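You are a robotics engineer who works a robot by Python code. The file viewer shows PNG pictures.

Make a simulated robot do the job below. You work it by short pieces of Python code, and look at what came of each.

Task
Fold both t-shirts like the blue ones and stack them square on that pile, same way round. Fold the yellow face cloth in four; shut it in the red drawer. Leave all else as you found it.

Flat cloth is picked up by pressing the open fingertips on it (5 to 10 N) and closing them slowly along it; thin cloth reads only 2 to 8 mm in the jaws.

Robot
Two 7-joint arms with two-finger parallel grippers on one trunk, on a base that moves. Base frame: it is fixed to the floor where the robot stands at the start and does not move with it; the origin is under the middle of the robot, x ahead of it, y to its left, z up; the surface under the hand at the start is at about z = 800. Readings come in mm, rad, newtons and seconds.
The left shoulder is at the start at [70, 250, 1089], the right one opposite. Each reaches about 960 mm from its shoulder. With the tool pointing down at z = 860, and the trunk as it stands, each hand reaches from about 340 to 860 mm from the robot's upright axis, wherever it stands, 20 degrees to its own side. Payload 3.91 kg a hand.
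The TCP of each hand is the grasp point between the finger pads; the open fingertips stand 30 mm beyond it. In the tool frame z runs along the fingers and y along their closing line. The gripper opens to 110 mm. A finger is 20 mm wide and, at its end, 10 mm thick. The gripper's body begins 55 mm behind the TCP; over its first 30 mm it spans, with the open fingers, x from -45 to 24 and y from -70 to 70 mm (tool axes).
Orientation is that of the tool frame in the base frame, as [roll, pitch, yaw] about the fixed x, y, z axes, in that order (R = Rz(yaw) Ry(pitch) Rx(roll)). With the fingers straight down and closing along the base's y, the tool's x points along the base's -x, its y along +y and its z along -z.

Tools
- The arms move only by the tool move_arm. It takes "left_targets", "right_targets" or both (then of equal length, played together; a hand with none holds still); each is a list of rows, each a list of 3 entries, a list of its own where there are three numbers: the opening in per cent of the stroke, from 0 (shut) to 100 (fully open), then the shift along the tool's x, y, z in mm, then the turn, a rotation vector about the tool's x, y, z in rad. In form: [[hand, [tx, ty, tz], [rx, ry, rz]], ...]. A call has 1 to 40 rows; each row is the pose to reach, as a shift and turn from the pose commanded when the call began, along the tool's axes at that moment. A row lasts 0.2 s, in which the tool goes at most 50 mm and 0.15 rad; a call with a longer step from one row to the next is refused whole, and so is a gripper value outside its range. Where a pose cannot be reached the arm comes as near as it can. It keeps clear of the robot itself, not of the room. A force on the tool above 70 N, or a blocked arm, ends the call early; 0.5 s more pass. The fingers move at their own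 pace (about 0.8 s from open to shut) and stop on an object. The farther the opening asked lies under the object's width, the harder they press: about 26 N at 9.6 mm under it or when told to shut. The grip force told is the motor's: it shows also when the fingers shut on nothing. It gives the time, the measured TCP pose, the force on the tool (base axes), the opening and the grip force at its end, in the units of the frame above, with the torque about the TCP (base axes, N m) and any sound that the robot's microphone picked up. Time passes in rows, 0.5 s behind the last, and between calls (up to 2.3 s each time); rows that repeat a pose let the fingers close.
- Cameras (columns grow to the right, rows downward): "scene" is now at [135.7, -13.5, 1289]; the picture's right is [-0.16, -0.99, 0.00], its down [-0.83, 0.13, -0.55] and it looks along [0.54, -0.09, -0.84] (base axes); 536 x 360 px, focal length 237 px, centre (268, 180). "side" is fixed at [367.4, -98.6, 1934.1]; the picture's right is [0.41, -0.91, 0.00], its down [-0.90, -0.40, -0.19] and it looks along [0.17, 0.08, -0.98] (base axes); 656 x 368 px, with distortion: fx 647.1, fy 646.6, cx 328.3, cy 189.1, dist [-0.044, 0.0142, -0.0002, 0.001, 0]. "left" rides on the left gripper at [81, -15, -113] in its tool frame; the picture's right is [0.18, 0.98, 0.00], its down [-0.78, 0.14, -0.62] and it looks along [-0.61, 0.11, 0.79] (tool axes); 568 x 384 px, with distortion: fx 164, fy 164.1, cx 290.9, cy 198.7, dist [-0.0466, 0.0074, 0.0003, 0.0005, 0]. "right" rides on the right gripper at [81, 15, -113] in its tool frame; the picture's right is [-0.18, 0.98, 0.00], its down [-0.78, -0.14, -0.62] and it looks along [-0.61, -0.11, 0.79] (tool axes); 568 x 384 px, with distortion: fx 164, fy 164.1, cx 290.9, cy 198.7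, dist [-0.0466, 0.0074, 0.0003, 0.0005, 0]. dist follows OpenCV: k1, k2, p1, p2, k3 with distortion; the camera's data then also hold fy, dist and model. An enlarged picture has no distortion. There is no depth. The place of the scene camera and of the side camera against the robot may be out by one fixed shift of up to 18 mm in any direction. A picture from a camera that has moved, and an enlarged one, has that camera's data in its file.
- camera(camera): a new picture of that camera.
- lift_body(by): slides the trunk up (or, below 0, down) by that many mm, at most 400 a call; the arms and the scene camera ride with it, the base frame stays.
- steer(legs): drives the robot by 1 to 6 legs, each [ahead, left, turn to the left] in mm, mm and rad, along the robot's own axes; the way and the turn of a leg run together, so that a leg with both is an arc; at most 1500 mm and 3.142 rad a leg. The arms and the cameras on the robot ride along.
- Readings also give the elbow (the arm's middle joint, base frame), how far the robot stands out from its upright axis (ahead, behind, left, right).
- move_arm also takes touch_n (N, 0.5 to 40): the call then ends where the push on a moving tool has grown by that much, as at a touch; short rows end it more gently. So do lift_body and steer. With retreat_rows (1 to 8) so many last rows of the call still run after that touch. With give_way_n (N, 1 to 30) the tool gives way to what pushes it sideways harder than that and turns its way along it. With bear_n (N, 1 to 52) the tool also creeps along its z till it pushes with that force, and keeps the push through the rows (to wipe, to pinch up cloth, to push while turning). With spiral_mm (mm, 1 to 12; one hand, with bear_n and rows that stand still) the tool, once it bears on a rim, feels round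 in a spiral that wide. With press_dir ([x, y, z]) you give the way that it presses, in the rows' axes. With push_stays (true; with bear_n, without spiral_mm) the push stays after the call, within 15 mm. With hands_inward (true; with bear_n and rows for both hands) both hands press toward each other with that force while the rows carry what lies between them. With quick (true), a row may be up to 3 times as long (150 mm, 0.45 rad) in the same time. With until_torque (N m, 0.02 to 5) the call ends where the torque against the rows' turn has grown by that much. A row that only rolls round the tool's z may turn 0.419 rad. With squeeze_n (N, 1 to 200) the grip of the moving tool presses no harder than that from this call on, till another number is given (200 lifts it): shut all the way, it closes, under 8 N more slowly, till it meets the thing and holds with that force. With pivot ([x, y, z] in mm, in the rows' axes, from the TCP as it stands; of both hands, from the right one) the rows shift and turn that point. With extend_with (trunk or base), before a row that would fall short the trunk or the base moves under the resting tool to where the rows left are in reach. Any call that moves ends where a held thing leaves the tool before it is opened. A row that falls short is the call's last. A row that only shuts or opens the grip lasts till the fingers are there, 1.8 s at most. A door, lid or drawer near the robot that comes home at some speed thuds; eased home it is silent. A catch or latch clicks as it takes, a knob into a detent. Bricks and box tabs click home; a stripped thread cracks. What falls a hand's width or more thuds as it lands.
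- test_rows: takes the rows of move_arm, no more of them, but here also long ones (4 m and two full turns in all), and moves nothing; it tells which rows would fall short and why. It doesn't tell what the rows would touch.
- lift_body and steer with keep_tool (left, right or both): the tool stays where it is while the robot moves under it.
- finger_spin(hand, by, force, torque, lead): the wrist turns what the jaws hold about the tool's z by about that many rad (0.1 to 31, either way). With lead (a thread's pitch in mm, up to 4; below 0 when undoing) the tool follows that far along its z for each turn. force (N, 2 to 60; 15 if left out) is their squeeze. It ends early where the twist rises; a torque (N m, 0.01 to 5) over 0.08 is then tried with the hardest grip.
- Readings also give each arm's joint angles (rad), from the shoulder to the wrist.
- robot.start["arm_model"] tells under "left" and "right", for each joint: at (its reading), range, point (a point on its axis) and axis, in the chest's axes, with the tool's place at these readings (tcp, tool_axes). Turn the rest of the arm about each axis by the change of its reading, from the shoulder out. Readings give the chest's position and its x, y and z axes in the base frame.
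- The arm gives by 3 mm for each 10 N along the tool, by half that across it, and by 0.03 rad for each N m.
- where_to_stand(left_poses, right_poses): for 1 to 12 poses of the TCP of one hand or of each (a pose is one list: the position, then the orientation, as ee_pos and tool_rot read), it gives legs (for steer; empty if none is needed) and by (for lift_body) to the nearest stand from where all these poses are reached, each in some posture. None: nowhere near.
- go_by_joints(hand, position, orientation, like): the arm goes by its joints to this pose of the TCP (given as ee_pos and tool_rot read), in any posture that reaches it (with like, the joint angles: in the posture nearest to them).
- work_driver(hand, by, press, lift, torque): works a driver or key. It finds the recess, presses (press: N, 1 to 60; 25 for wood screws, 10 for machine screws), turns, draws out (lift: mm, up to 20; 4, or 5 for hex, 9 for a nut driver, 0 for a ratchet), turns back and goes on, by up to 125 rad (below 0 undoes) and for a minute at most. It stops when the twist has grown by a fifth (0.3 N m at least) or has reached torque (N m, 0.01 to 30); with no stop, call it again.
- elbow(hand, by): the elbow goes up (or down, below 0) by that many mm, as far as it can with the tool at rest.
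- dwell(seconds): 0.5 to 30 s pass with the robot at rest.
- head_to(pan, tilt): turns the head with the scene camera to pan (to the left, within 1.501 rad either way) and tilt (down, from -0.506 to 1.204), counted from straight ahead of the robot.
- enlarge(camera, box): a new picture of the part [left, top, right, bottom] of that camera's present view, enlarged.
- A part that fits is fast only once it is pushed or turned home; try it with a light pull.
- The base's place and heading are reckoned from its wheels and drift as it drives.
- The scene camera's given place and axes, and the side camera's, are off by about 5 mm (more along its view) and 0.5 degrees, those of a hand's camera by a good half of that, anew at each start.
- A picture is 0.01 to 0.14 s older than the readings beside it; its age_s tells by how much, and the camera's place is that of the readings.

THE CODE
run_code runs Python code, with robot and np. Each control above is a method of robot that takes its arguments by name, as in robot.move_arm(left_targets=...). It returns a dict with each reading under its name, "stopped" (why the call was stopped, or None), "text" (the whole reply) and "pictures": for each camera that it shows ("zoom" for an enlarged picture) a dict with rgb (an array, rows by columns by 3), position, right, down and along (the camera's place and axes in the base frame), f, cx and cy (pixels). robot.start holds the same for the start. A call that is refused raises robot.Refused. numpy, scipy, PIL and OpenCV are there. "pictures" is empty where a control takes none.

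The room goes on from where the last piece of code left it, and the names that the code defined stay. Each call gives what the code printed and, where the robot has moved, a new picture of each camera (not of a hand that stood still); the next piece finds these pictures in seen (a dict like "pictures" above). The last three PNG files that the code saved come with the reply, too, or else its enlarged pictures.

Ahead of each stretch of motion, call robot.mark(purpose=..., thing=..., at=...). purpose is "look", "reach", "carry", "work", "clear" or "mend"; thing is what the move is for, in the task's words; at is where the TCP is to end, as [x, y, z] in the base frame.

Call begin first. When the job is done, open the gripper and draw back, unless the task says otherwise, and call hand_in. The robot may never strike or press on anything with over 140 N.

Request:
begin()

```text
The code runs in /workdir/runs/start0.
t: 0.0
left_ee_pos: [480.6, 151.1, 941.3]
left_tool_rot: [3.141, -0.002, 3.141]
left_wrist_force: [0.0, 0.0, 0.0]
left_wrist_torque: [0.0, 0.0, 0.0]
left_width: 110.0
left_grip_force: 0.0
left_joint angles: [1.531, 0.738, -1.398, 2.093, 1.616, -1.712, 1.354]
left_elbow: [379.0, 504.0, 1079.8]
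right_ee_pos: [373.2, -200.2, 1022.7]
right_tool_rot: [3.14, -0.005, 3.14]
right_wrist_force: [0.0, 0.0, 0.0]
right_wrist_torque: [0.0, 0.0, 0.0]
right_width: 110.0
right_grip_force: 0.1
right_joint angles: [1.765, 0.934, -1.347, 2.368, -1.213, 1.745, -1.66]
right_elbow: [318.1, -559.8, 1143.2]
trunk travel left (down, up): [-524.0, 416.0]
robot x, y, heading: [2.3, -0.2, 0.001]
stands out: [520.0, 290.0, 580.0, 630.0]
chest position: [3.8, -0.2, 1088.8]
chest axes: [[1.0, 0.0, -0.0035], [0.0, 1.0, 0.0002], [0.0035, -0.0002, 1.0]]
head pan, tilt: [-0.161, 0.988]
at 0 s; pictures: scene, right, left, side
```

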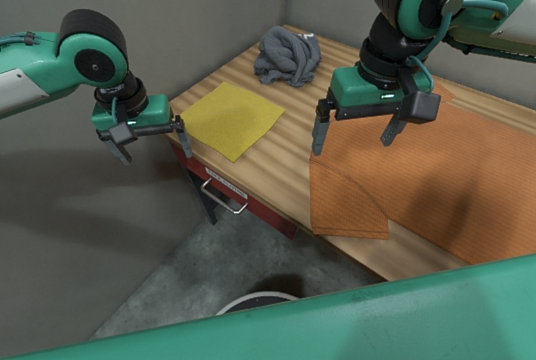

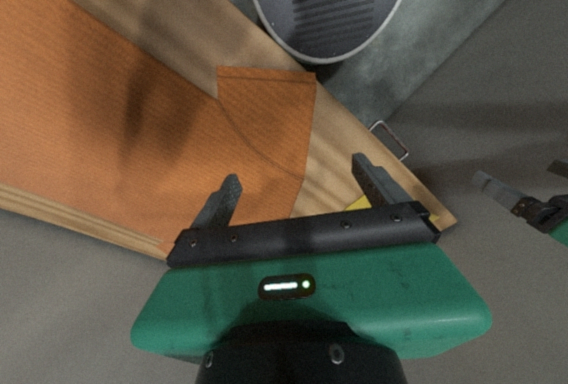

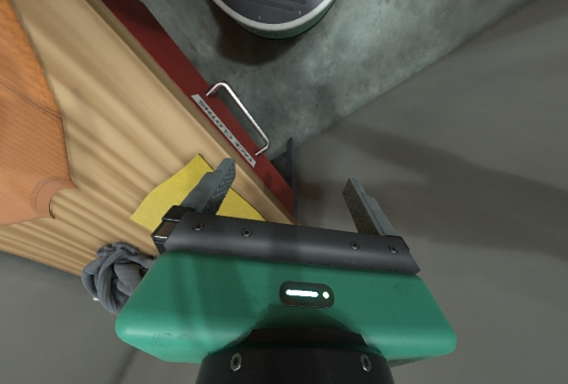

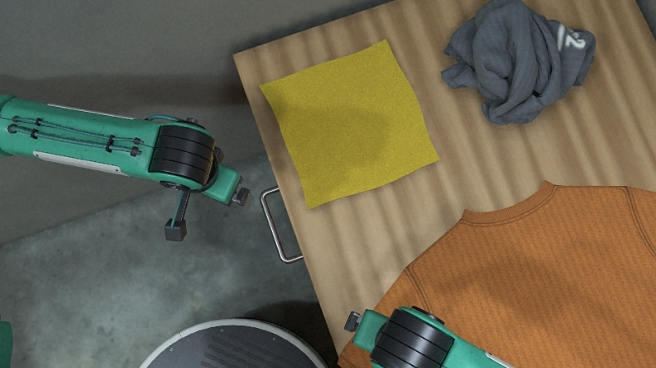

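```python
import cv2, json
from PIL import Image
print(robot.start.keys())
for k,p in robot.start['pictures'].items():
    print(k,{a:b for a,b in p.items() if a!='rgb'})
print(robot.start['arm_model'])
def save(p,name,scale=2):
    im=Image.fromarray(np.asarray(p['rgb']).astype(np.uint8))
    im=im.resize((int(im.width*scale),int(im.height*scale)),Image.LANCZOS); im.save(name)
save(robot.start['pictures']['scene'],'a.png',2.5)
save(robot.start['pictures']['side'],'b.png',2)
```

```text
dict_keys(['stopped', 'text', 't', 'left_ee_pos', 'left_tool_rot', 'left_wrist_force', 'left_wrist_torque', 'left_width', 'left_grip_force', 'left_joint angles', 'left_elbow', 'right_ee_pos', 'right_tool_rot', 'right_wrist_force', 'right_wrist_torque', 'right_width', 'right_grip_force', 'right_joint angles', 'right_elbow', 'trunk travel left (down, up)', 'robot x, y, heading', 'stands out', 'chest position', 'chest axes', 'head pan, tilt', 'pictures', 'arm_model'])
scene {'position': array([ 135.7,  -13.5, 1289. ]), 'right': array([-1.601e-01, -9.871e-01,  3.000e-04]), 'down': array([-0.8263,  0.1338, -0.5471]), 'along': array([ 0.54  , -0.0879, -0.8371]), 'f': 236.8, 'cx': 268.0, 'cy': 180.0, 'age_s': 0.053}
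right {'position': array([ 293.1, -186.8, 1135.7]), 'right': array([0.1807, 0.9836, 0.0011]), 'down': array([ 0.7785, -0.1437,  0.6108]), 'along': array([ 0.601 , -0.1096, -0.7917]), 'f': 164.0, 'cx': 290.9, 'cy': 198.7, 'fy': 164.1, 'dist': array([-0.0466,  0.0074,  0.0003,  0.0005,  0.    ]), 'model': 'radial', 'age_s': 0.038}
left {'position': array([ 399.5,  137.1, 1053.1]), 'right': array([-1.771e-01,  9.842e-01,  7.000e-04]), 'down': array([0.7773, 0.1395, 0.6134]), 'along': array([ 0.6036,  0.1092, -0.7897]), 'f': 164.0, 'cx': 290.9, 'cy': 198.7, 'fy': 164.1, 'dist': array([-0.0466,  0.0074,  0.0003,  0.0005,  0.    ]), 'model': 'radial', 'age_s': 0.026}
side {'position': array([ 367.4,  -98.6, 1934.1]), 'right': array([ 0.4069, -0.9135,  0.    ]), 'down': array([-0.8974, -0.3998, -0.1867]), 'along': array([ 0.1705,  0.076 , -0.9824]), 'f': 647.1, 'cx': 328.3, 'cy': 189.1, 'fy': 646.6, 'dist': array([-0.044 ,  0.0142, -0.0002,  0.001 ,  0.    ]), 'model': 'radial', 'age_s': 0.034}
{'left': {'at': [1.52978, 0.73758, -1.39749, 2.09178, 1.616, -1.71217, 1.35403], 'range': [[-1.15192, 2.96706], [-0.40143, 2.56563], [-2.56563, 2.56563], [0.03491, 2.51327], [-2.86234, 2.86234], [-2.00713, 2.00713], [-3.00197, 3.00197]], 'point': [[66.2, 174.7, 0.5], [66.2, 250.3, 0.5], [154.9, 331.0, -2.8], [375.4, 504.7, -7.7], [419.9, 394.6, 10.1], [473.2, 151.3, 45.8], [473.4, 151.3, -9.2]], 'axis': [[0.0, -1.0, 0.0002], [0.0375, 0.0002, 0.9993], [-0.7396, -0.6725, 0.0279], [0.0789, -0.1278, -0.9887], [-0.2116, 0.967, -0.1419], [-0.9767, -0.2144, -0.0046], [-0.0047, 0.0, 1.0]], 'slides': [False, False, False, False, False, False, False], 'tcp': [474.1, 151.3, -144.2], 'tool_axes': [[-1.0, 0.0006, -0.0047], [0.0006, 1.0, 0.0], [0.0047, 0.0, -1.0]]}, 'right': {'at': [1.76505, 0.93393,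 -1.34757, 2.36771, -1.21231, 1.74533, -1.66068], 'range': [[-1.15192, 2.96706], [-0.40143, 2.56563], [-2.56563, 2.56563], [0.03491, 2.51327], [-2.86234, 2.86234], [-2.00713, 2.00713], [-3.00197, 3.00197]], 'point': [[66.2, -174.1, 0.6], [66.2, -249.7, 0.6], [136.2, -346.2, 14.7], [313.9, -559.7, 54.9], [343.1, -446.6, 82.6], [365.7, -199.9, 126.7], [365.8, -199.8, 71.7]], 'axis': [[0.0, -1.0, 0.0002], [0.1965, -0.0002, -0.9805], [0.583, -0.804, 0.117], [-0.3661, -0.1314, 0.9213], [0.0898, 0.9804, 0.1755], [-0.9958, 0.0916, -0.0018], [0.0019, 0.0018, -1.0]], 'slides': [False, False, False, False, False, False, False], 'tcp': [366.1, -199.6, -63.3], 'tool_axes': [[-1.0, 0.0019, -0.0019], [0.0019, 1.0, 0.0018], [0.0019, 0.0018, -1.0]]}}
at 0 s; pictures: a.png, b.png
```

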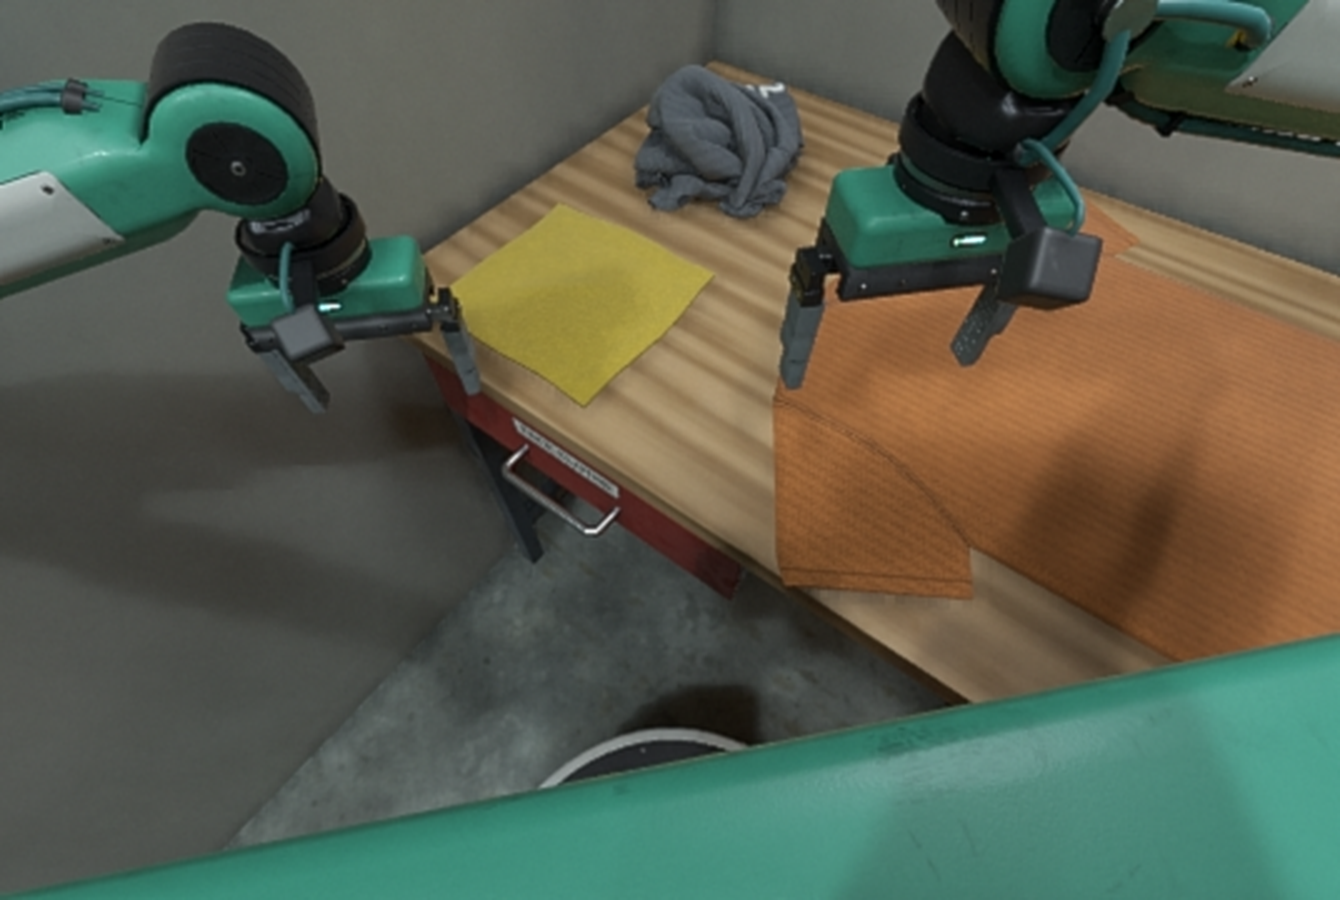

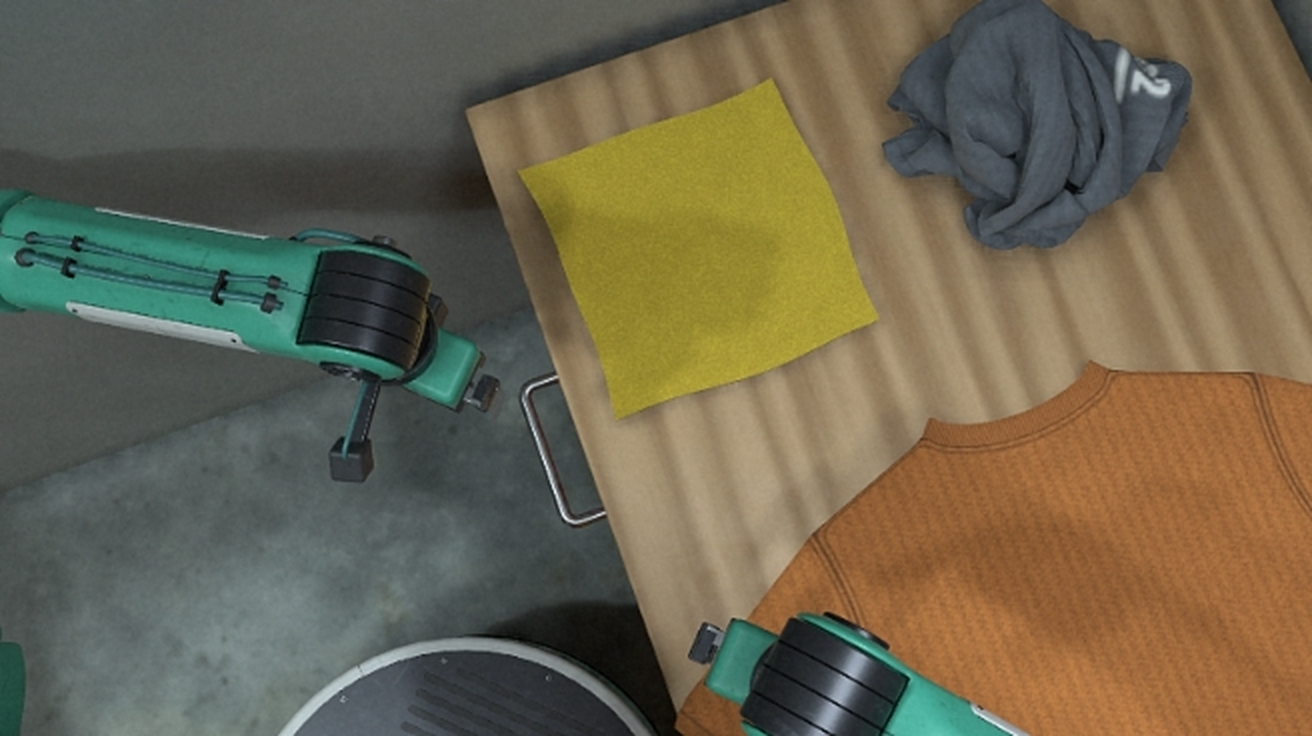

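```python
robot.mark(purpose="look", thing="blue pile of t-shirts", at=[373,-200,1023])
r=robot.head_to(pan=-1.2,tilt=0.75)
print(r['text'])
p=r['pictures'].get('scene') or robot.camera(camera='scene')['pictures']['scene']
save(p,'a.png',2.5)
P0=p
```

```text
t: 1.7
left_ee_pos: [480.7, 151.0, 941.5]
left_tool_rot: [3.141, -0.003, 3.141]
left_wrist_force: [-0.1, 0.0, 0.0]
left_wrist_torque: [0.0, -0.01, 0.0]
left_width: 110.0
left_grip_force: 0.1
left_joint angles: [1.531, 0.737, -1.398, 2.091, 1.618, -1.712, 1.354]
left_elbow: [379.0, 504.0, 1079.8]
right_ee_pos: [373.3, -200.3, 1022.9]
right_tool_rot: [3.14, -0.007, 3.14]
right_wrist_force: [0.0, 0.0, 0.0]
right_wrist_torque: [0.0, 0.0, 0.0]
right_width: 110.0
right_grip_force: 0.1
right_joint angles: [1.765, 0.934, -1.347, 2.367, -1.211, 1.745, -1.662]
right_elbow: [318.1, -559.8, 1143.2]
trunk travel left (down, up): [-524.0, 416.0]
robot x, y, heading: [2.3, -0.2, 0.001]
stands out: [520.0, 290.0, 580.0, 630.0]
chest position: [3.8, -0.2, 1088.8]
chest axes: [[1.0, 0.0, -0.0035], [0.0, 1.0, 0.0003], [0.0035, -0.0003, 1.0]]
head pan, tilt: [-1.201, 0.749]
at 2 s; pictures: scene, side, a.png
```

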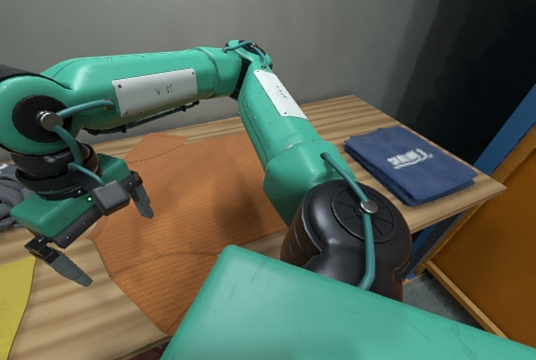

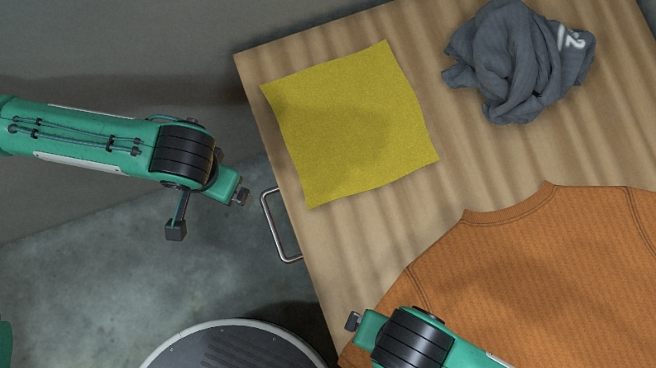

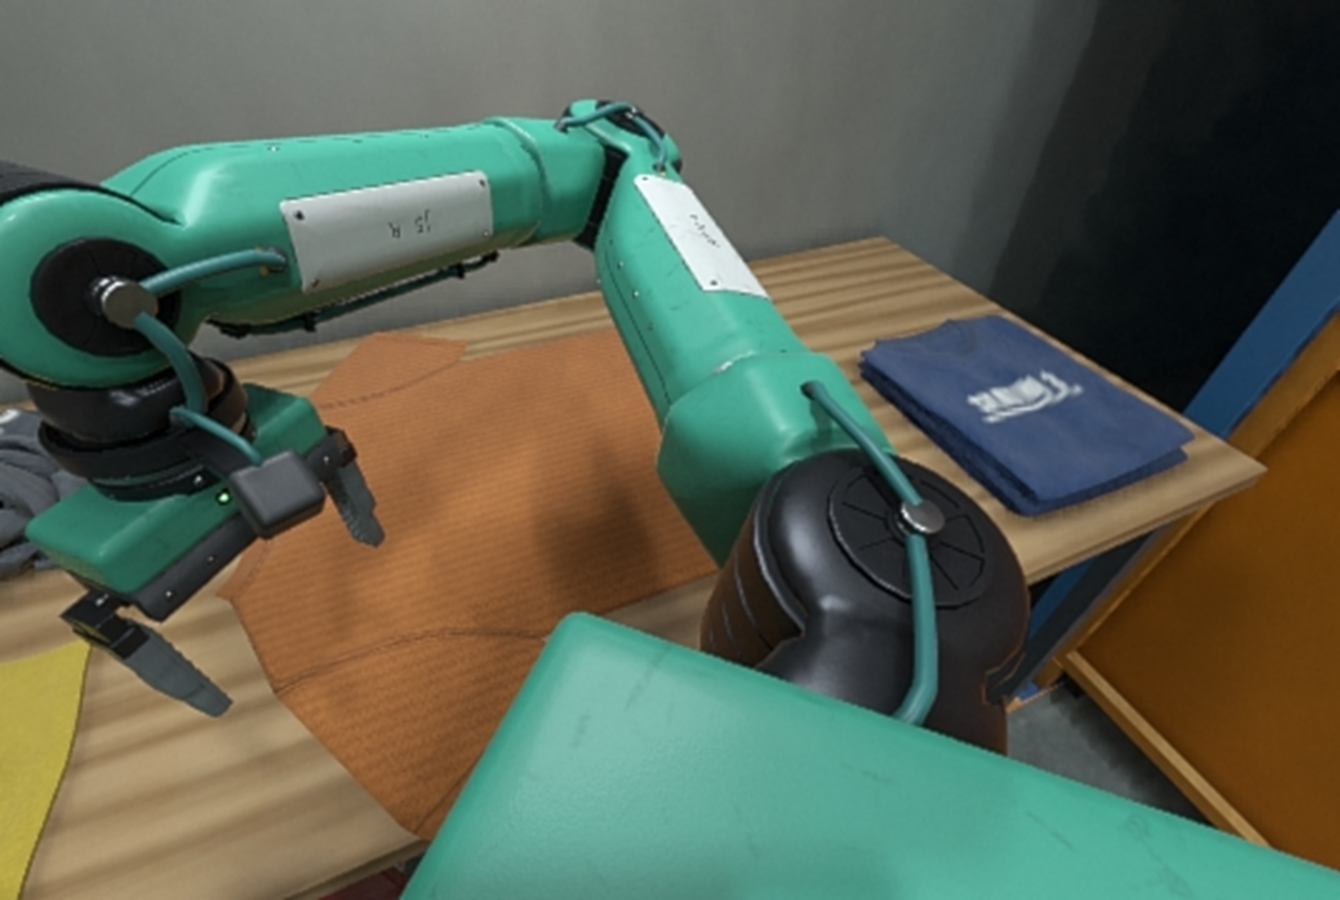

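```python
def ray(p,u,v):
    f=p['f']; fy=p.get('fy',f)
    if 'dist' in p and p['dist'] is not None:
        K=np.array([[f,0,p['cx']],[0,fy,p['cy']],[0,0,1]],float)
        x,y=cv2.undistortPoints(np.array([[[u,v]]],float),K,np.array(p['dist'],float))[0,0]
    else:
        x=(u-p['cx'])/f; y=(v-p['cy'])/fy
    d=x*np.array(p['right'])+y*np.array(p['down'])+np.array(p['along'])
    return np.array(p['position'],float),d/np.linalg.norm(d)
def onz(p,u,v,z=800):
    o,d=ray(p,u,v); return o+d*(z-o[2])/d[2]
def proj(p,X):
    X=np.asarray(X,float); D=X-np.array(p['position'])
    x=D@np.array(p['right']); y=D@np.array(p['down']); z=D@np.array(p['along'])
    zz=np.where(z>1e-3,z,np.nan)
    x=x/zz; y=y/zz
    if 'dist' in p and p['dist'] is not None:
        k1,k2,p1,p2,k3=p['dist']; r2=x*x+y*y
        s=1+k1*r2+k2*r2*r2+k3*r2**3
        x,y=x*s+2*p1*x*y+p2*(r2+2*x*x), y*s+p1*(r2+2*y*y)+2*p2*x*y
    return np.stack([x*p['f']+p['cx'],y*p.get('fy',p['f'])+p['cy']],-1)
def tri(obs):
    A=np.zeros((3,3));b=np.zeros(3)
    for p,u,v in obs:
        o,d=ray(p,u,v); M=np.eye(3)-np.outer(d,d); A+=M; b+=M@o
    X=np.linalg.solve(A,b)
    return X,[np.linalg.norm(np.cross(X-ray(p,u,v)[0],ray(p,u,v)[1])) for p,u,v in obs]
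S0=robot.start['pictures']
sd=S0['side']; sc=S0['scene']
for n,(u,v) in dict(tc=(467/2,108/2),fe=(676/2,715/2),le=(790/2,1/2),back1=(1272/2,1/2),back2=(1311/2,75/2),y1=(519/2,171/2),y2=(772/2,78/2),y3=(878/2,320/2),y4=(617/2,418/2)).items():
    print(n,onz(sd,u,v).round())
for n,(u,v) in dict(y2=(560,204),y3=(714,274),y4=(585,405),bl=(712,62)).items():
    print(n,onz(sc,u/2.5,v/2.5).round())
print(tri([(sd,772/2,78/2),(sc,560/2.5,204/2.5)]),tri([(sd,878/2,320/2),(sc,714/2.5,274/2.5)]),tri([(sd,617/2,418/2),(sc,585/2.5,405/2.5)]))
for n,(u,v) in dict(fr=(1266,467),br=(882,237),f=(1030,574),p1=(1030,516),p2=(1187,460),p3=(862,372)).items():
    print(n,onz(P0,u/2.5,v/2.5).round())
z=robot.enlarge(camera='scene',box=[330,110,490,218])
```

```text
tc [727. 255. 800.]
fe [ 304. -145.  800.]
le [948.  22. 800.]
back1 [1139. -398.  800.]
back2 [1082. -457.  800.]
y1 [690. 184. 800.]
y2 [869.   7. 800.]
y3 [ 694. -171.  800.]
y4 [517.   7. 800.]
y2 [868.  19. 800.]
y3 [ 697. -159.  800.]
y4 [520.  13. 800.]
bl [1229. -265.  800.]
(array([871.1031798 ,  12.98816445, 797.17382708]), [np.float64(5.697746869776595), np.float64(5.6977468697766245)]) (array([ 695.99124137, -165.40365048,  799.14875092]), [np.float64(6.122015728086066), np.float64(6.122015728086081)]) (array([516.81557106,   9.6799458 , 803.9047485 ]), [np.float64(3.4450003350652967), np.float64(3.4450003350652922)])
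fr [-408. -844.  800.]
br [  114. -1366.   800.]
f [-128. -564.  800.]
p1 [-132. -651.  800.]
p2 [-320. -823.  800.]
p3 [  85. -865.  800.]
at 2 s; pictures: 005_zoom.png
```

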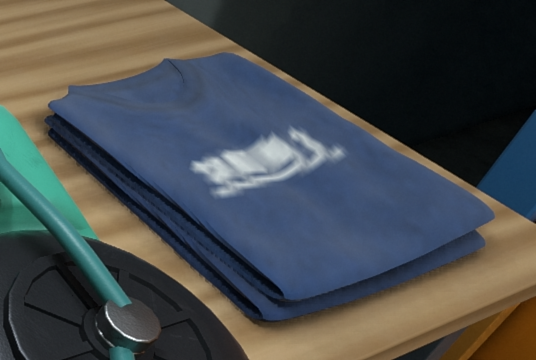

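```python
TH=np.radians(-45.9)
T0=np.array([727.,257.,0])
UX=np.array([np.cos(TH),np.sin(TH),0]); UY=np.array([-np.sin(TH),np.cos(TH),0]); UZ=np.array([0,0,1.])
RT=np.stack([UX,UY,UZ],1)
def t2b(p): return T0+np.asarray(p,float)@RT.T
def b2t(p): return (np.asarray(p,float)-T0)@RT
def topview(p,name,xr=(-150,850),yr=(-1700,100),z=800,s=0.8,grid=100,marks=None,ret=False):
    W=int((yr[1]-yr[0])*s);H=int((xr[1]-xr[0])*s)
    cc,rr=np.meshgrid(np.arange(W),np.arange(H))
    X=xr[1]-rr/s; Y=yr[1]-cc/s
    B=t2b(np.stack([X,Y,np.full_like(X,z,dtype=float)],-1))
    uv=np.nan_to_num(proj(p,B),nan=-10).astype(np.float32)
    img=cv2.remap(np.ascontiguousarray(p['rgb']).astype(np.uint8),uv[...,0]-0.5,uv[...,1]-0.5,cv2.INTER_CUBIC)
    if ret: return img
    img=drawgrid(img,xr,yr,s,grid,marks)
    Image.fromarray(img).save(name)
def drawgrid(img,xr,yr,s,grid=100,marks=None):
    img=img.copy(); H,W=img.shape[:2]
    if grid:
        ov=img.copy()
        for x in range(int(np.ceil(xr[0]/grid))*grid,int(xr[1])+1,grid):
            r_=int((xr[1]-x)*s); cv2.line(ov,(0,r_),(W,r_),(255,255,255),1)
        for y in range(int(np.ceil(yr[0]/grid))*grid,int(yr[1])+1,grid):
            c=int((yr[1]-y)*s); cv2.line(ov,(c,0),(c,H),(255,255,255),1)
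        img=cv2.addWeighted(ov,0.25,img,0.75,0)
        for x in range(int(np.ceil(xr[0]/grid))*grid,int(xr[1])+1,grid):
            cv2.putText(img,str(x),(2,int((xr[1]-x)*s)-2),0,0.42,(0,255,255),1,cv2.LINE_AA)
        for y in range(int(np.ceil(yr[0]/grid))*grid,int(yr[1])+1,grid):
            cv2.putText(img,str(y),(int((yr[1]-y)*s)+2,12),0,0.42,(0,255,255),1,cv2.LINE_AA)
    for m in (marks or []):
        cv2.drawMarker(img,(int((yr[1]-m[1])*s),int((xr[1]-m[0])*s)),(255,0,255),cv2.MARKER_CROSS,12,1)
    return img
topview(sd,'a.png'); topview(sc,'b.png'); topview(P0,'c.png')
```

```text
at 2 s; pictures: a.png, b.png, c.png
```

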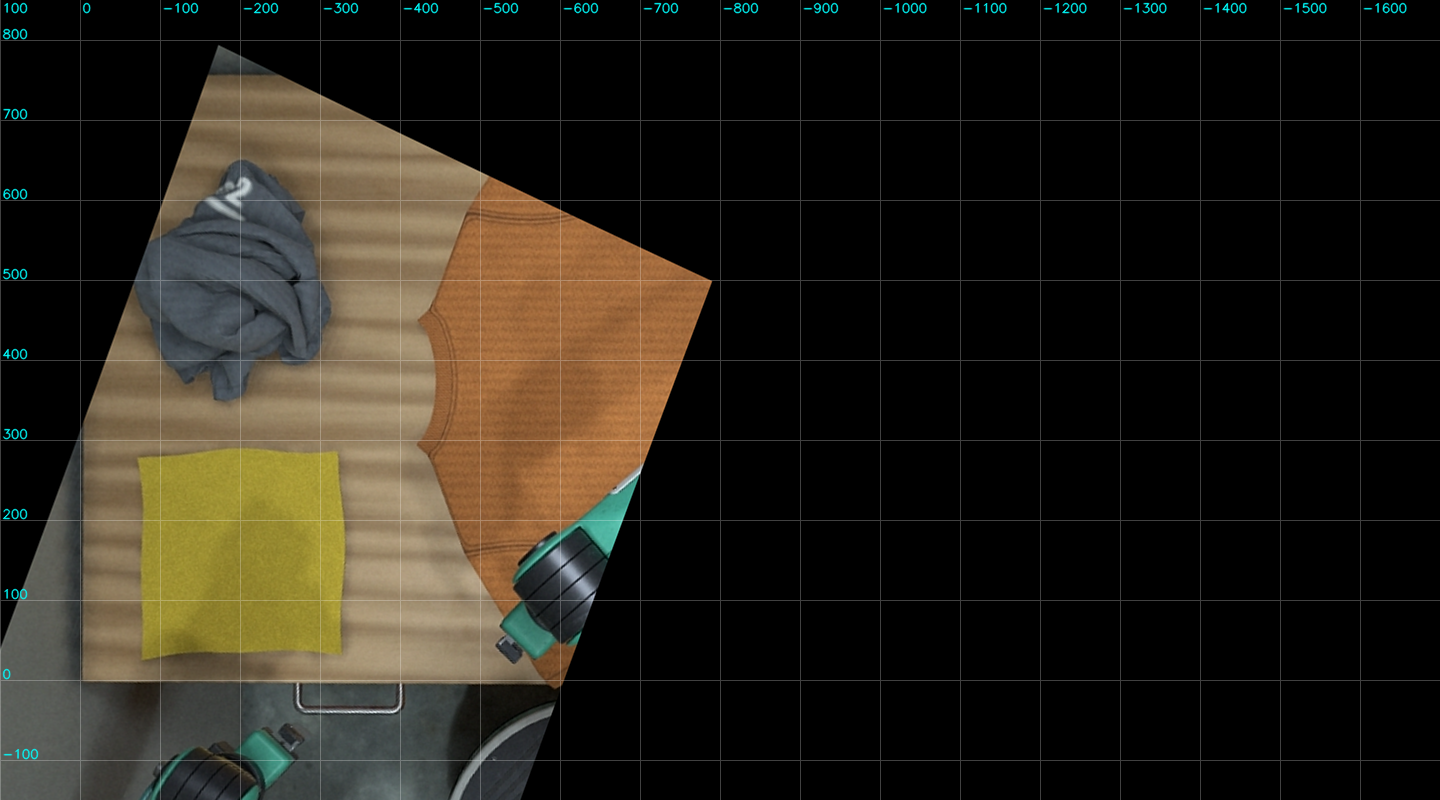

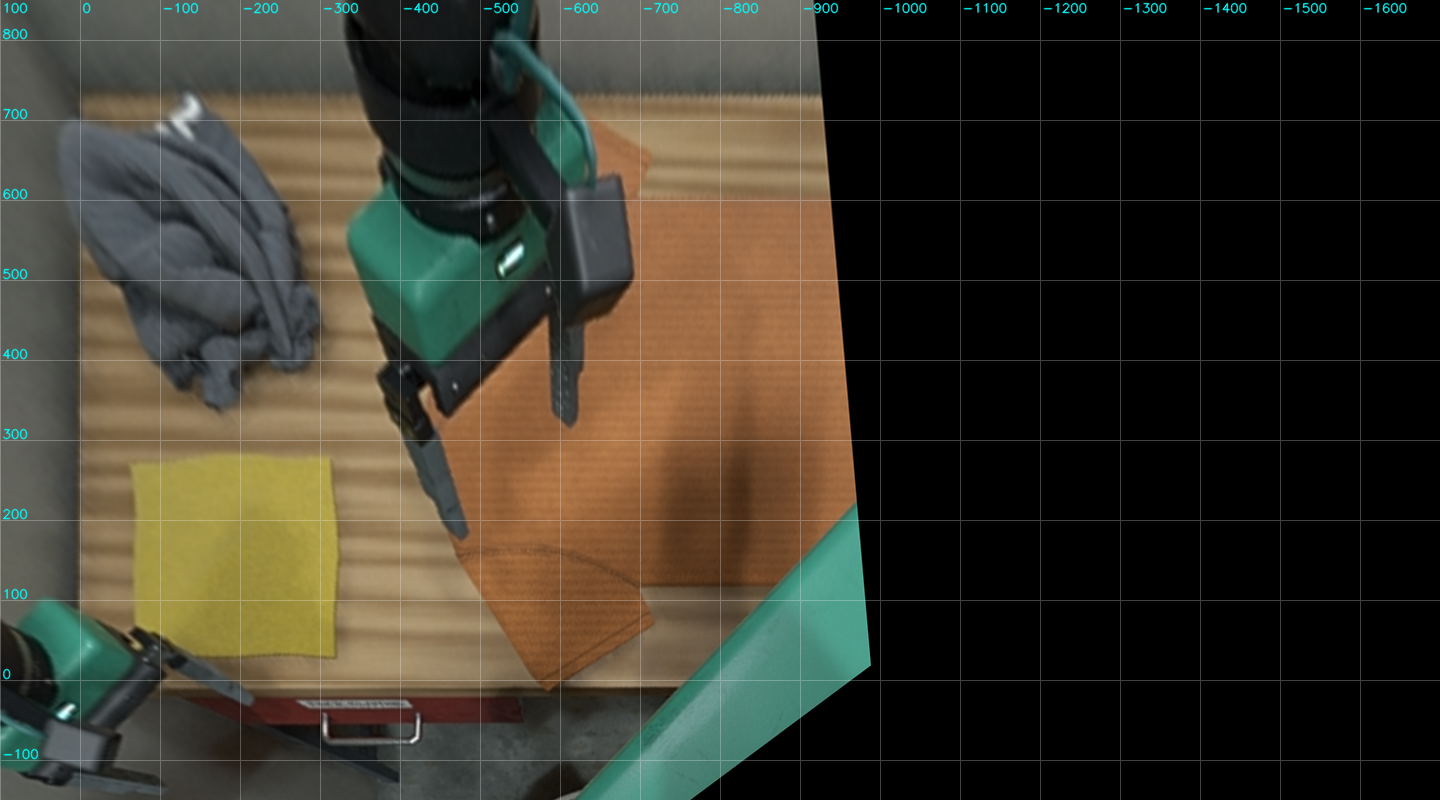

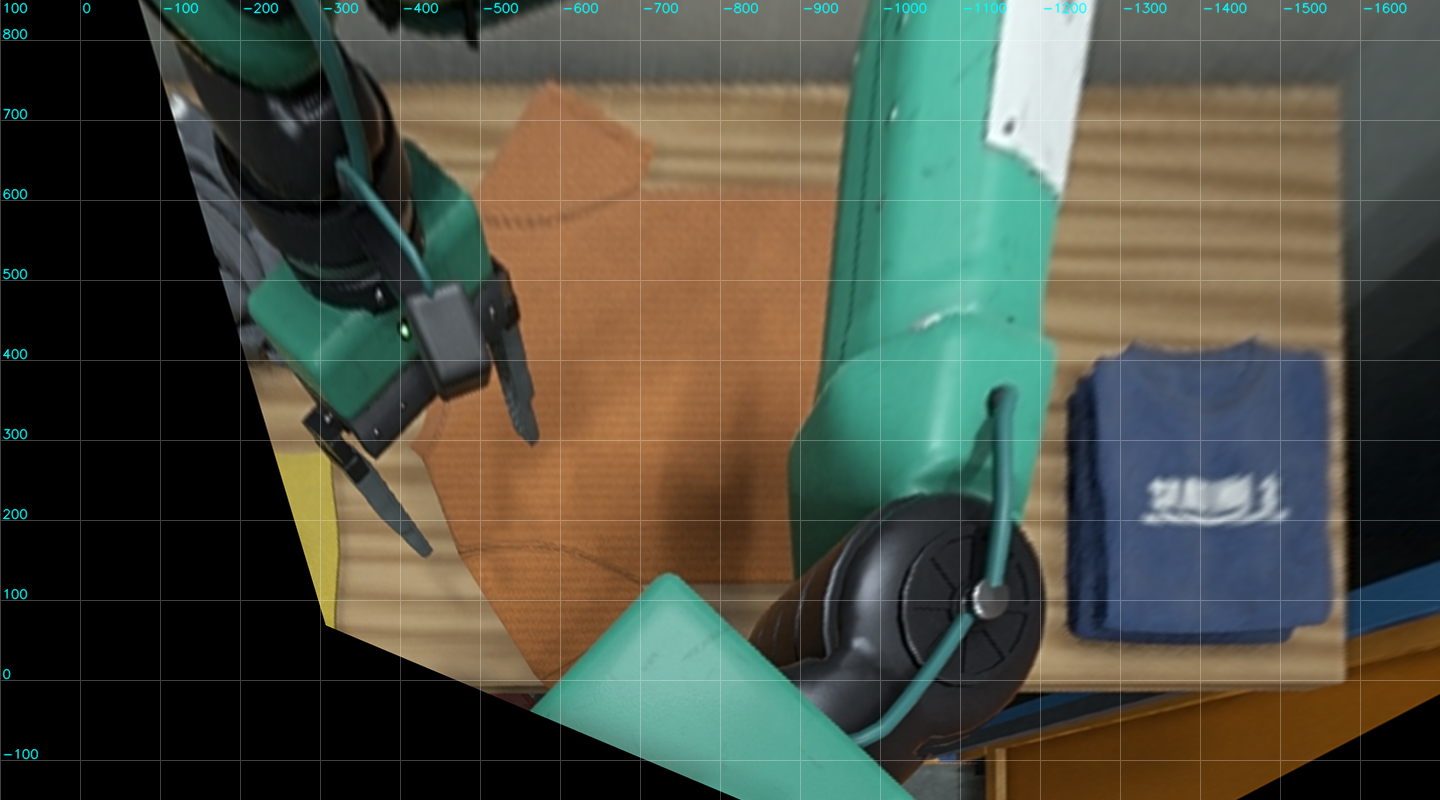

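```python
for n,(u,v) in dict(or_corner=(1065,660),or2=(1260,835),blue_foot=(1010,705)).items():
    print(n,[b2t(onz(P0,u/2.5,v/2.5,z)).round() for z in (0,100,200)])
print('wall foot left',b2t(onz(sd,0,246,0)).round(),b2t(onz(sd,262,155,0)).round())
print('leg foot',b2t(onz(sc,537/2.5,560/2.5,0)).round())
for z in (200,300,400):
    print(z,[np.linalg.norm(onz(sd,u/2,v/2,z)[:2]).round() for u,v in [(283,732),(360,665),(470,637),(560,655),(640,725)]])
print(b2t([2.3,-0.2,0]))
def mosaic(cam,box,nx,ny):
    # several enlarged pictures, each with its own camera data
    out=[]
    l,t,r_,b=box
    for j in range(ny):
        for i in range(nx):
            bx=[l+(r_-l)*i/nx,t+(b-t)*j/ny,l+(r_-l)*(i+1)/nx,t+(b-t)*(j+1)/ny]
            out.append(robot.enlarge(camera=cam,box=[float(x) for x in bx])['pictures']['zoom'])
    return out
z=robot.enlarge(camera='scene',box=[376,100,536,360])
print({a:b for a,b in z['pictures']['zoom'].items() if a!='rgb'},z['pictures']['zoom']['rgb'].shape)
z2=robot.enlarge(camera='scene',box=[0,170,180,300])
z3=robot.enlarge(camera='side',box=[420,0,620,135])
```

```text
or_corner [array([   74., -1828.,     0.]), array([   54., -1742.,   100.]), array([   34., -1656.,   200.])]
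or2 [array([ -332., -1874.,     0.]), array([ -321., -1784.,   100.]), array([ -311., -1695.,   200.])]
blue_foot [array([   44., -1625.,    -0.]), array([   26., -1555.,   100.]), array([    8., -1484.,   200.])]
wall foot left [-863.   16.    0.] [-24.  10.   0.]
leg foot [ 30. -45.   0.]
200 [np.float64(293.0), np.float64(284.0), np.float64(278.0), np.float64(278.0), np.float64(273.0)]
300 [np.float64(274.0), np.float64(276.0), np.float64(279.0), np.float64(283.0), np.float64(279.0)]
400 [np.float64(257.0), np.float64(269.0), np.float64(280.0), np.float64(289.0), np.float64(285.0)]
[-319.62591991 -699.41489927    0.        ]
{'position': array([  90.4,  -92.4, 1310.9]), 'right': array([-0.932 , -0.3624,  0.0031]), 'down': array([-0.2493,  0.6347, -0.7315]), 'along': array([ 0.2631, -0.6825, -0.6819]), 'f': 327.9, 'cx': 164.9, 'cy': 110.8, 'age_s': 0.05} (360, 536, 3)
at 2 s; pictures: 006_zoom.png, 007_zoom.png, 008_zoom.png
```

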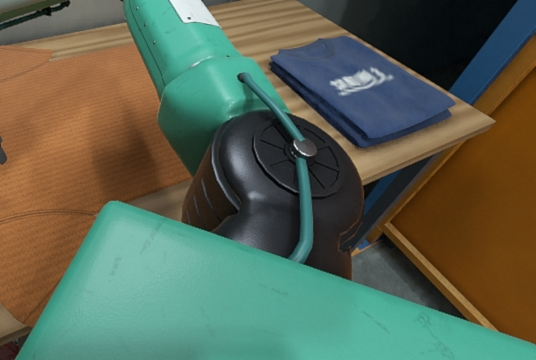

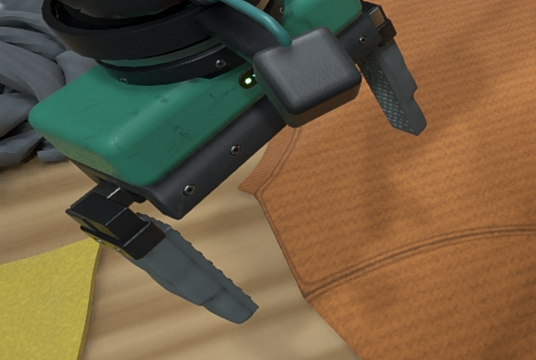

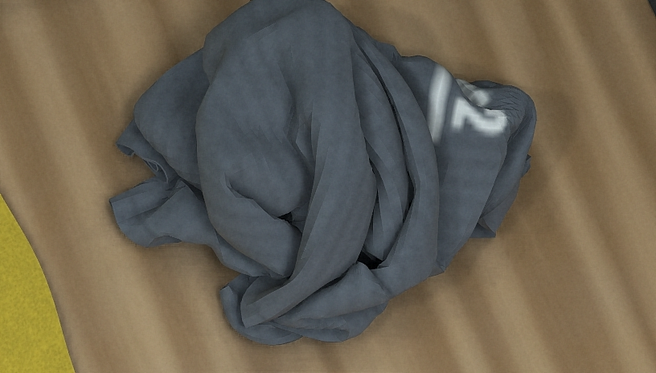

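```python
from scipy.spatial.transform import Rotation as Rot, Slerp
ST=dict(r)
def upd(r):
    for k,v in r.items():
        if k not in('pictures',): ST[k]=v
    return r
def pose(h):
    return np.array(ST[h+'_ee_pos'],float),Rot.from_euler('xyz',ST[h+'_tool_rot']).as_matrix()
def tips(h,st=None):
    st=st or ST
    p=np.array(st[h+'_ee_pos'],float);R=Rot.from_euler('xyz',st[h+'_tool_rot']).as_matrix();w=st[h+'_width']/2
    return np.array([p+R@np.array([x,s*y,30]) for s in(1,-1) for x in(-10,10) for y in (w,w+10)])
def overlay(p,pts,name,scale=2):
    im=cv2.resize(np.ascontiguousarray(p['rgb']).astype(np.uint8),None,fx=scale,fy=scale,interpolation=cv2.INTER_CUBIC)
    for u,v in proj(p,pts):
        if np.isfinite(u): cv2.circle(im,(int(u*scale),int(v*scale)),2,(255,0,255),-1)
    Image.fromarray(im).save(name)
overlay(z2['pictures']['zoom'],tips('right'),'a.png')
overlay(sc,np.vstack([tips('right',robot.start),tips('left',robot.start)]),'b.png',3)
overlay(S0['right'],np.vstack([tips('right',robot.start),tips('left',robot.start)]),'c.png',2.5)
```

```text
at 2 s; pictures: a.png, b.png, c.png
```

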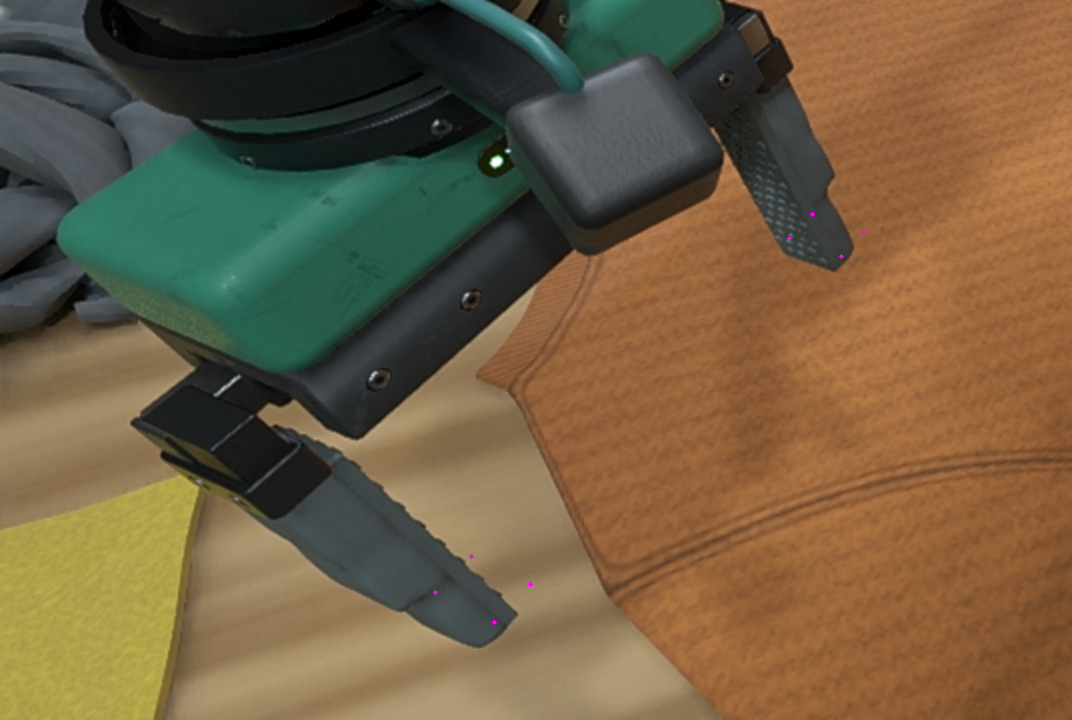

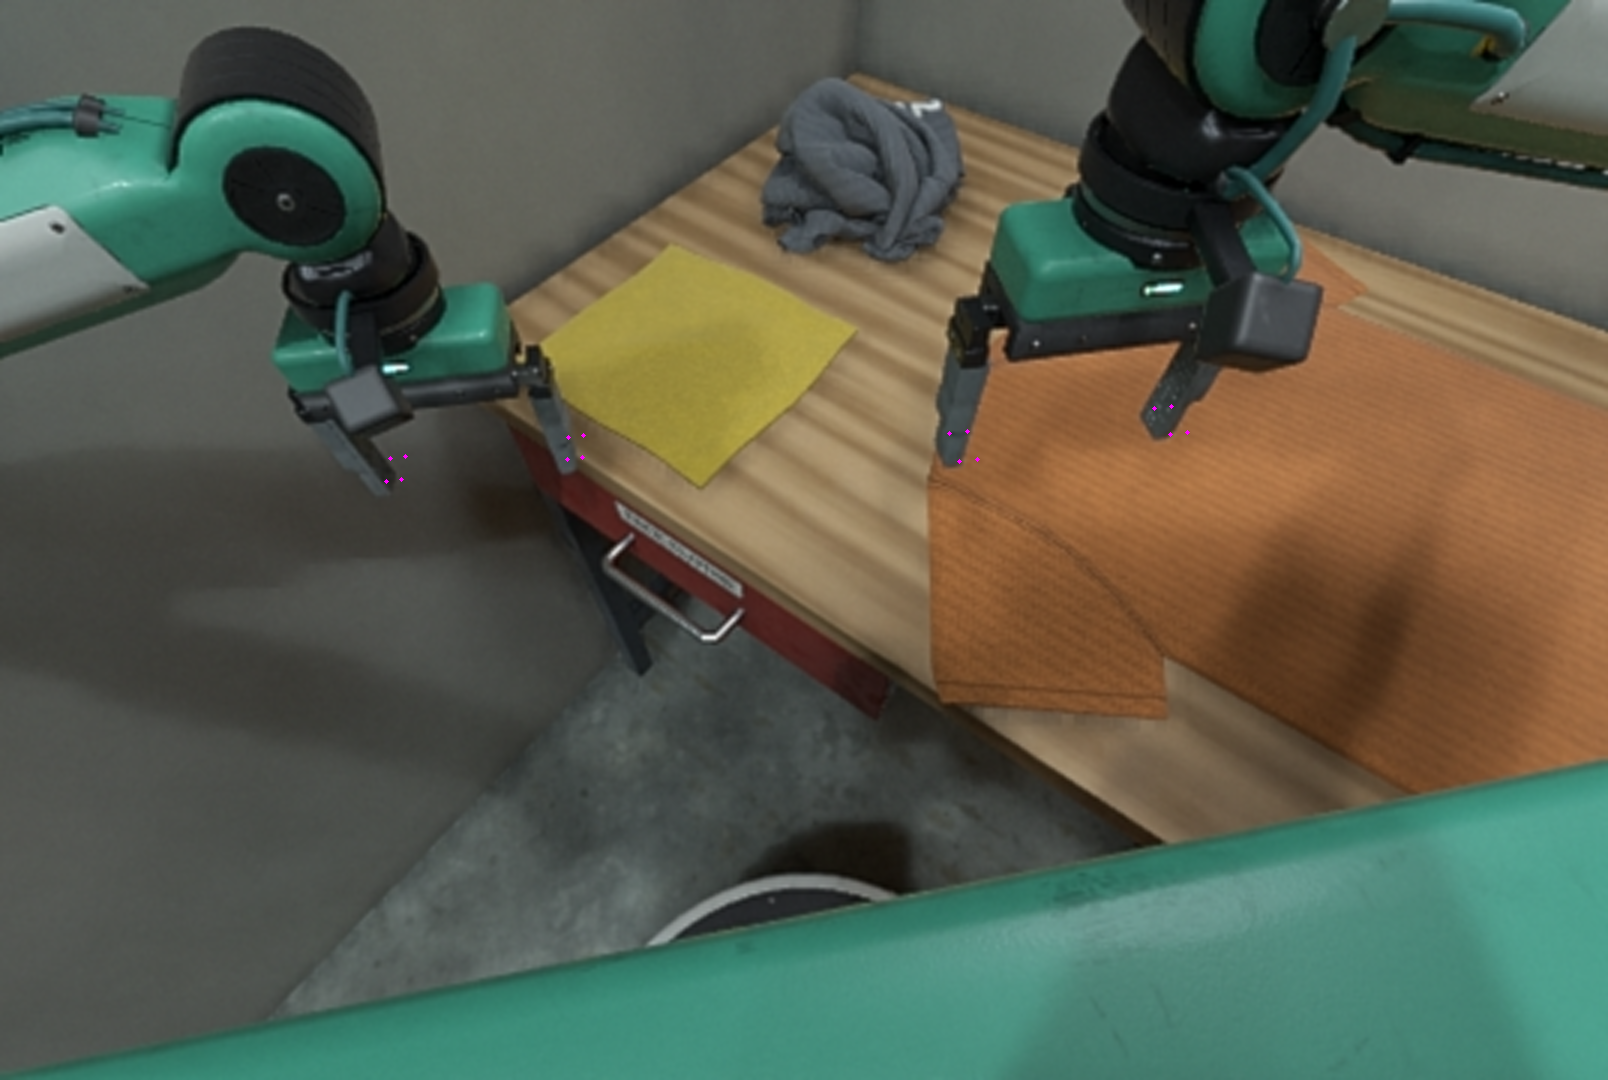

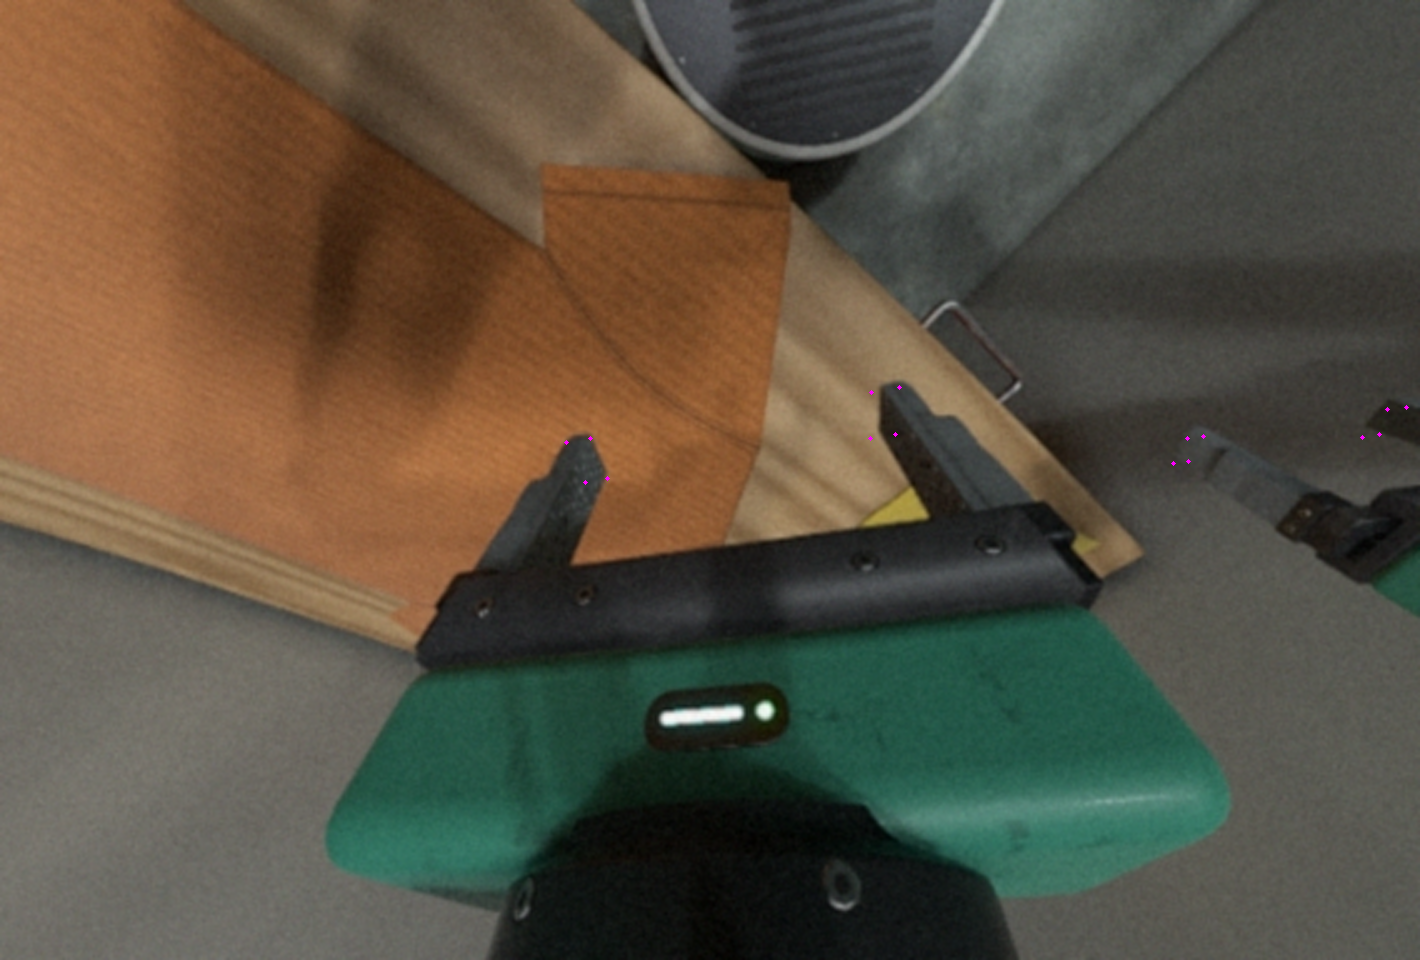

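```python
from scipy.optimize import least_squares
AM=robot.start['arm_model']
def fk(h,q,full=False):
    m=AM[h]; R=np.eye(3); t=np.zeros(3); pts=[]
    for i in range(7):
        a=np.array(m['axis'][i]); a=a/np.linalg.norm(a); p=np.array(m['point'][i])
        pts.append(R@p+t)
        Ri=Rot.from_rotvec(a*(q[i]-m['at'][i])).as_matrix()
        t=R@(p-Ri@p)+t; R=R@Ri
    P=R@np.array(m['tcp'])+t; Rt=R@np.array(m['tool_axes']).T
    return (P,Rt,pts) if full else (P,Rt)
def ik(h,P,R,q0,w=3.0):
    m=AM[h]; lo=np.array([a for a,b in m['range']])+0.02; hi=np.array([b for a,b in m['range']])-0.02
    q0=np.clip(q0,lo+1e-3,hi-1e-3)
    def f(q):
        p,r_=fk(h,q); return np.r_[p-P,200*Rot.from_matrix(r_@R.T).as_rotvec(),w*(q-q0)]
    s=least_squares(f,q0,bounds=(lo,hi),max_nfev=60)
    return s.x,np.linalg.norm(s.fun[:6])
RD=np.array([[-1,0,0],[0,1,0],[0,0,-1.]])
def Rz(d): return Rot.from_euler('z',d,degrees=True).as_matrix()
def Ry(d): return Rot.from_euler('y',d,degrees=True).as_matrix()
def Rx(d): return Rot.from_euler('x',d,degrees=True).as_matrix()
def TR(yaw=0,ly=0,lx=0):
    # tool orientation in table axes; ly>0: hand leans to +X (fingers point to -X); lx>0: hand leans to -Y
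    return Rx(lx)@Ry(ly)@Rz(yaw)@RD
def simpath(h,stand,cz,wps,q0=None,verbose=True):
    q=np.array(q0 if q0 is not None else ST[h+'_joint angles']); Rs=Rz(stand[2]); out=[]
    for tip,R in wps:
        P=np.array(tip,float)-30*R[:,2]
        Pc=Rs.T@(P-np.array([stand[0],stand[1],cz])); Rc=Rs.T@R
        for _ in range(2): q,e=ik(h,Pc,Rc,q)
        el=Rs@fk(h,q,True)[2][3]+np.array([stand[0],stand[1],cz])
        if verbose: print(h,np.round(tip),'err %.1f'%e,q.round(2),'elbow',el.round())
    return q
for yawL in(-90,90):
  print('yaw',yawL)
  simpath('left',(-250,-845,0),1200,[([200,-620,900],TR(yawL/2)),([32,-600,800],TR(yawL)),([233,-600,950],TR(yawL,20)),([434,-600,815],TR(yawL,42))])
for yawR in(-90,90):
  print('yaw',yawR)
  simpath('right',(-250,-845,0),1200,[([200,-1050,900],TR(yawR/2)),([137,-1090,800],TR(yawR)),([233,-1090,880],TR(yawR,20)),([330,-1090,815],TR(yawR,42))])
```

```text
yaw -90
left [ 200 -620  900] err 0.0 [ 1.37  0.96 -1.58  2.18  1.38 -1.5   0.44] elbow [  58. -279. 1151.]
left [  32 -600  800] err 2.6 [ 1.17  1.11 -1.9   2.49  0.91 -1.33 -0.07] elbow [  -6. -246. 1119.]
left [ 233 -600  950] err 0.0 [ 1.45  0.87 -1.54  1.86  1.78 -1.73 -0.56] elbow [  88. -302. 1170.]
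left [ 434 -600  815] err 19.3 [ 1.29  0.04 -1.64  0.1   1.67 -1.96 -1.51] elbow [ 202. -597. 1091.]
yaw 90
left [ 200 -620  900] err 0.0 [ 1.29  0.96 -1.49  2.18  1.36 -1.54  2.01] elbow [  55. -280. 1135.]
left [  32 -600  800] err 2.6 [ 0.87  1.13 -1.57  2.49  0.9  -1.44  2.98] elbow [ -38. -242. 1079.]
left [ 233 -600  950] err 0.0 [ 1.25  0.85 -1.27  1.86  1.68 -1.88  2.6 ] elbow [  83. -308. 1118.]
left [ 434 -600  815] err 19.3 [ 1.29  0.04 -1.46  0.1   1.49 -1.97  1.64] elbow [ 202. -597. 1091.]
yaw -90
right [  200 -1050   900] err 0.0 [ 1.39  0.91 -1.6   2.17 -1.76  1.49 -1.08] elbow [   75. -1397.  1153.]
right [  137 -1090   800] err 0.0 [ 1.12  1.04 -1.65  2.25 -2.04  1.37 -0.3 ] elbow [   14. -1429.  1104.]
right [  233 -1090   880] err 0.0 [ 1.28  0.85 -1.49  1.82 -1.5   1.68 -0.6 ] elbow [   84. -1382.  1123.]
right [  330 -1090   815] err 0.0 [ 1.22  0.47 -1.52  0.99 -1.39  1.94 -1.01] elbow [  161. -1256.  1077.]
yaw 90
right [  200 -1050   900] err 0.0 [ 1.45  0.9  -1.67  2.17 -1.74  1.45 -2.64] elbow [   77. -1396.  1168.]
right [  137 -1090   800] err 19.8 [ 1.84  0.72 -2.55  2.29 -2.08  0.89 -2.98] elbow [  117. -1351.  1266.]
right [  233 -1090   880] err 111.8 [ 2.04  0.56 -2.55  2.15 -1.69  0.86 -2.98] elbow [  130. -1298.  1344.]
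right [  330 -1090   815] err 197.4 [ 1.86  0.44 -2.55  1.83 -1.58  0.79 -2.98] elbow [  171. -1257.  1291.]
at 2 s; pictures: none, as the robot has not moved
```

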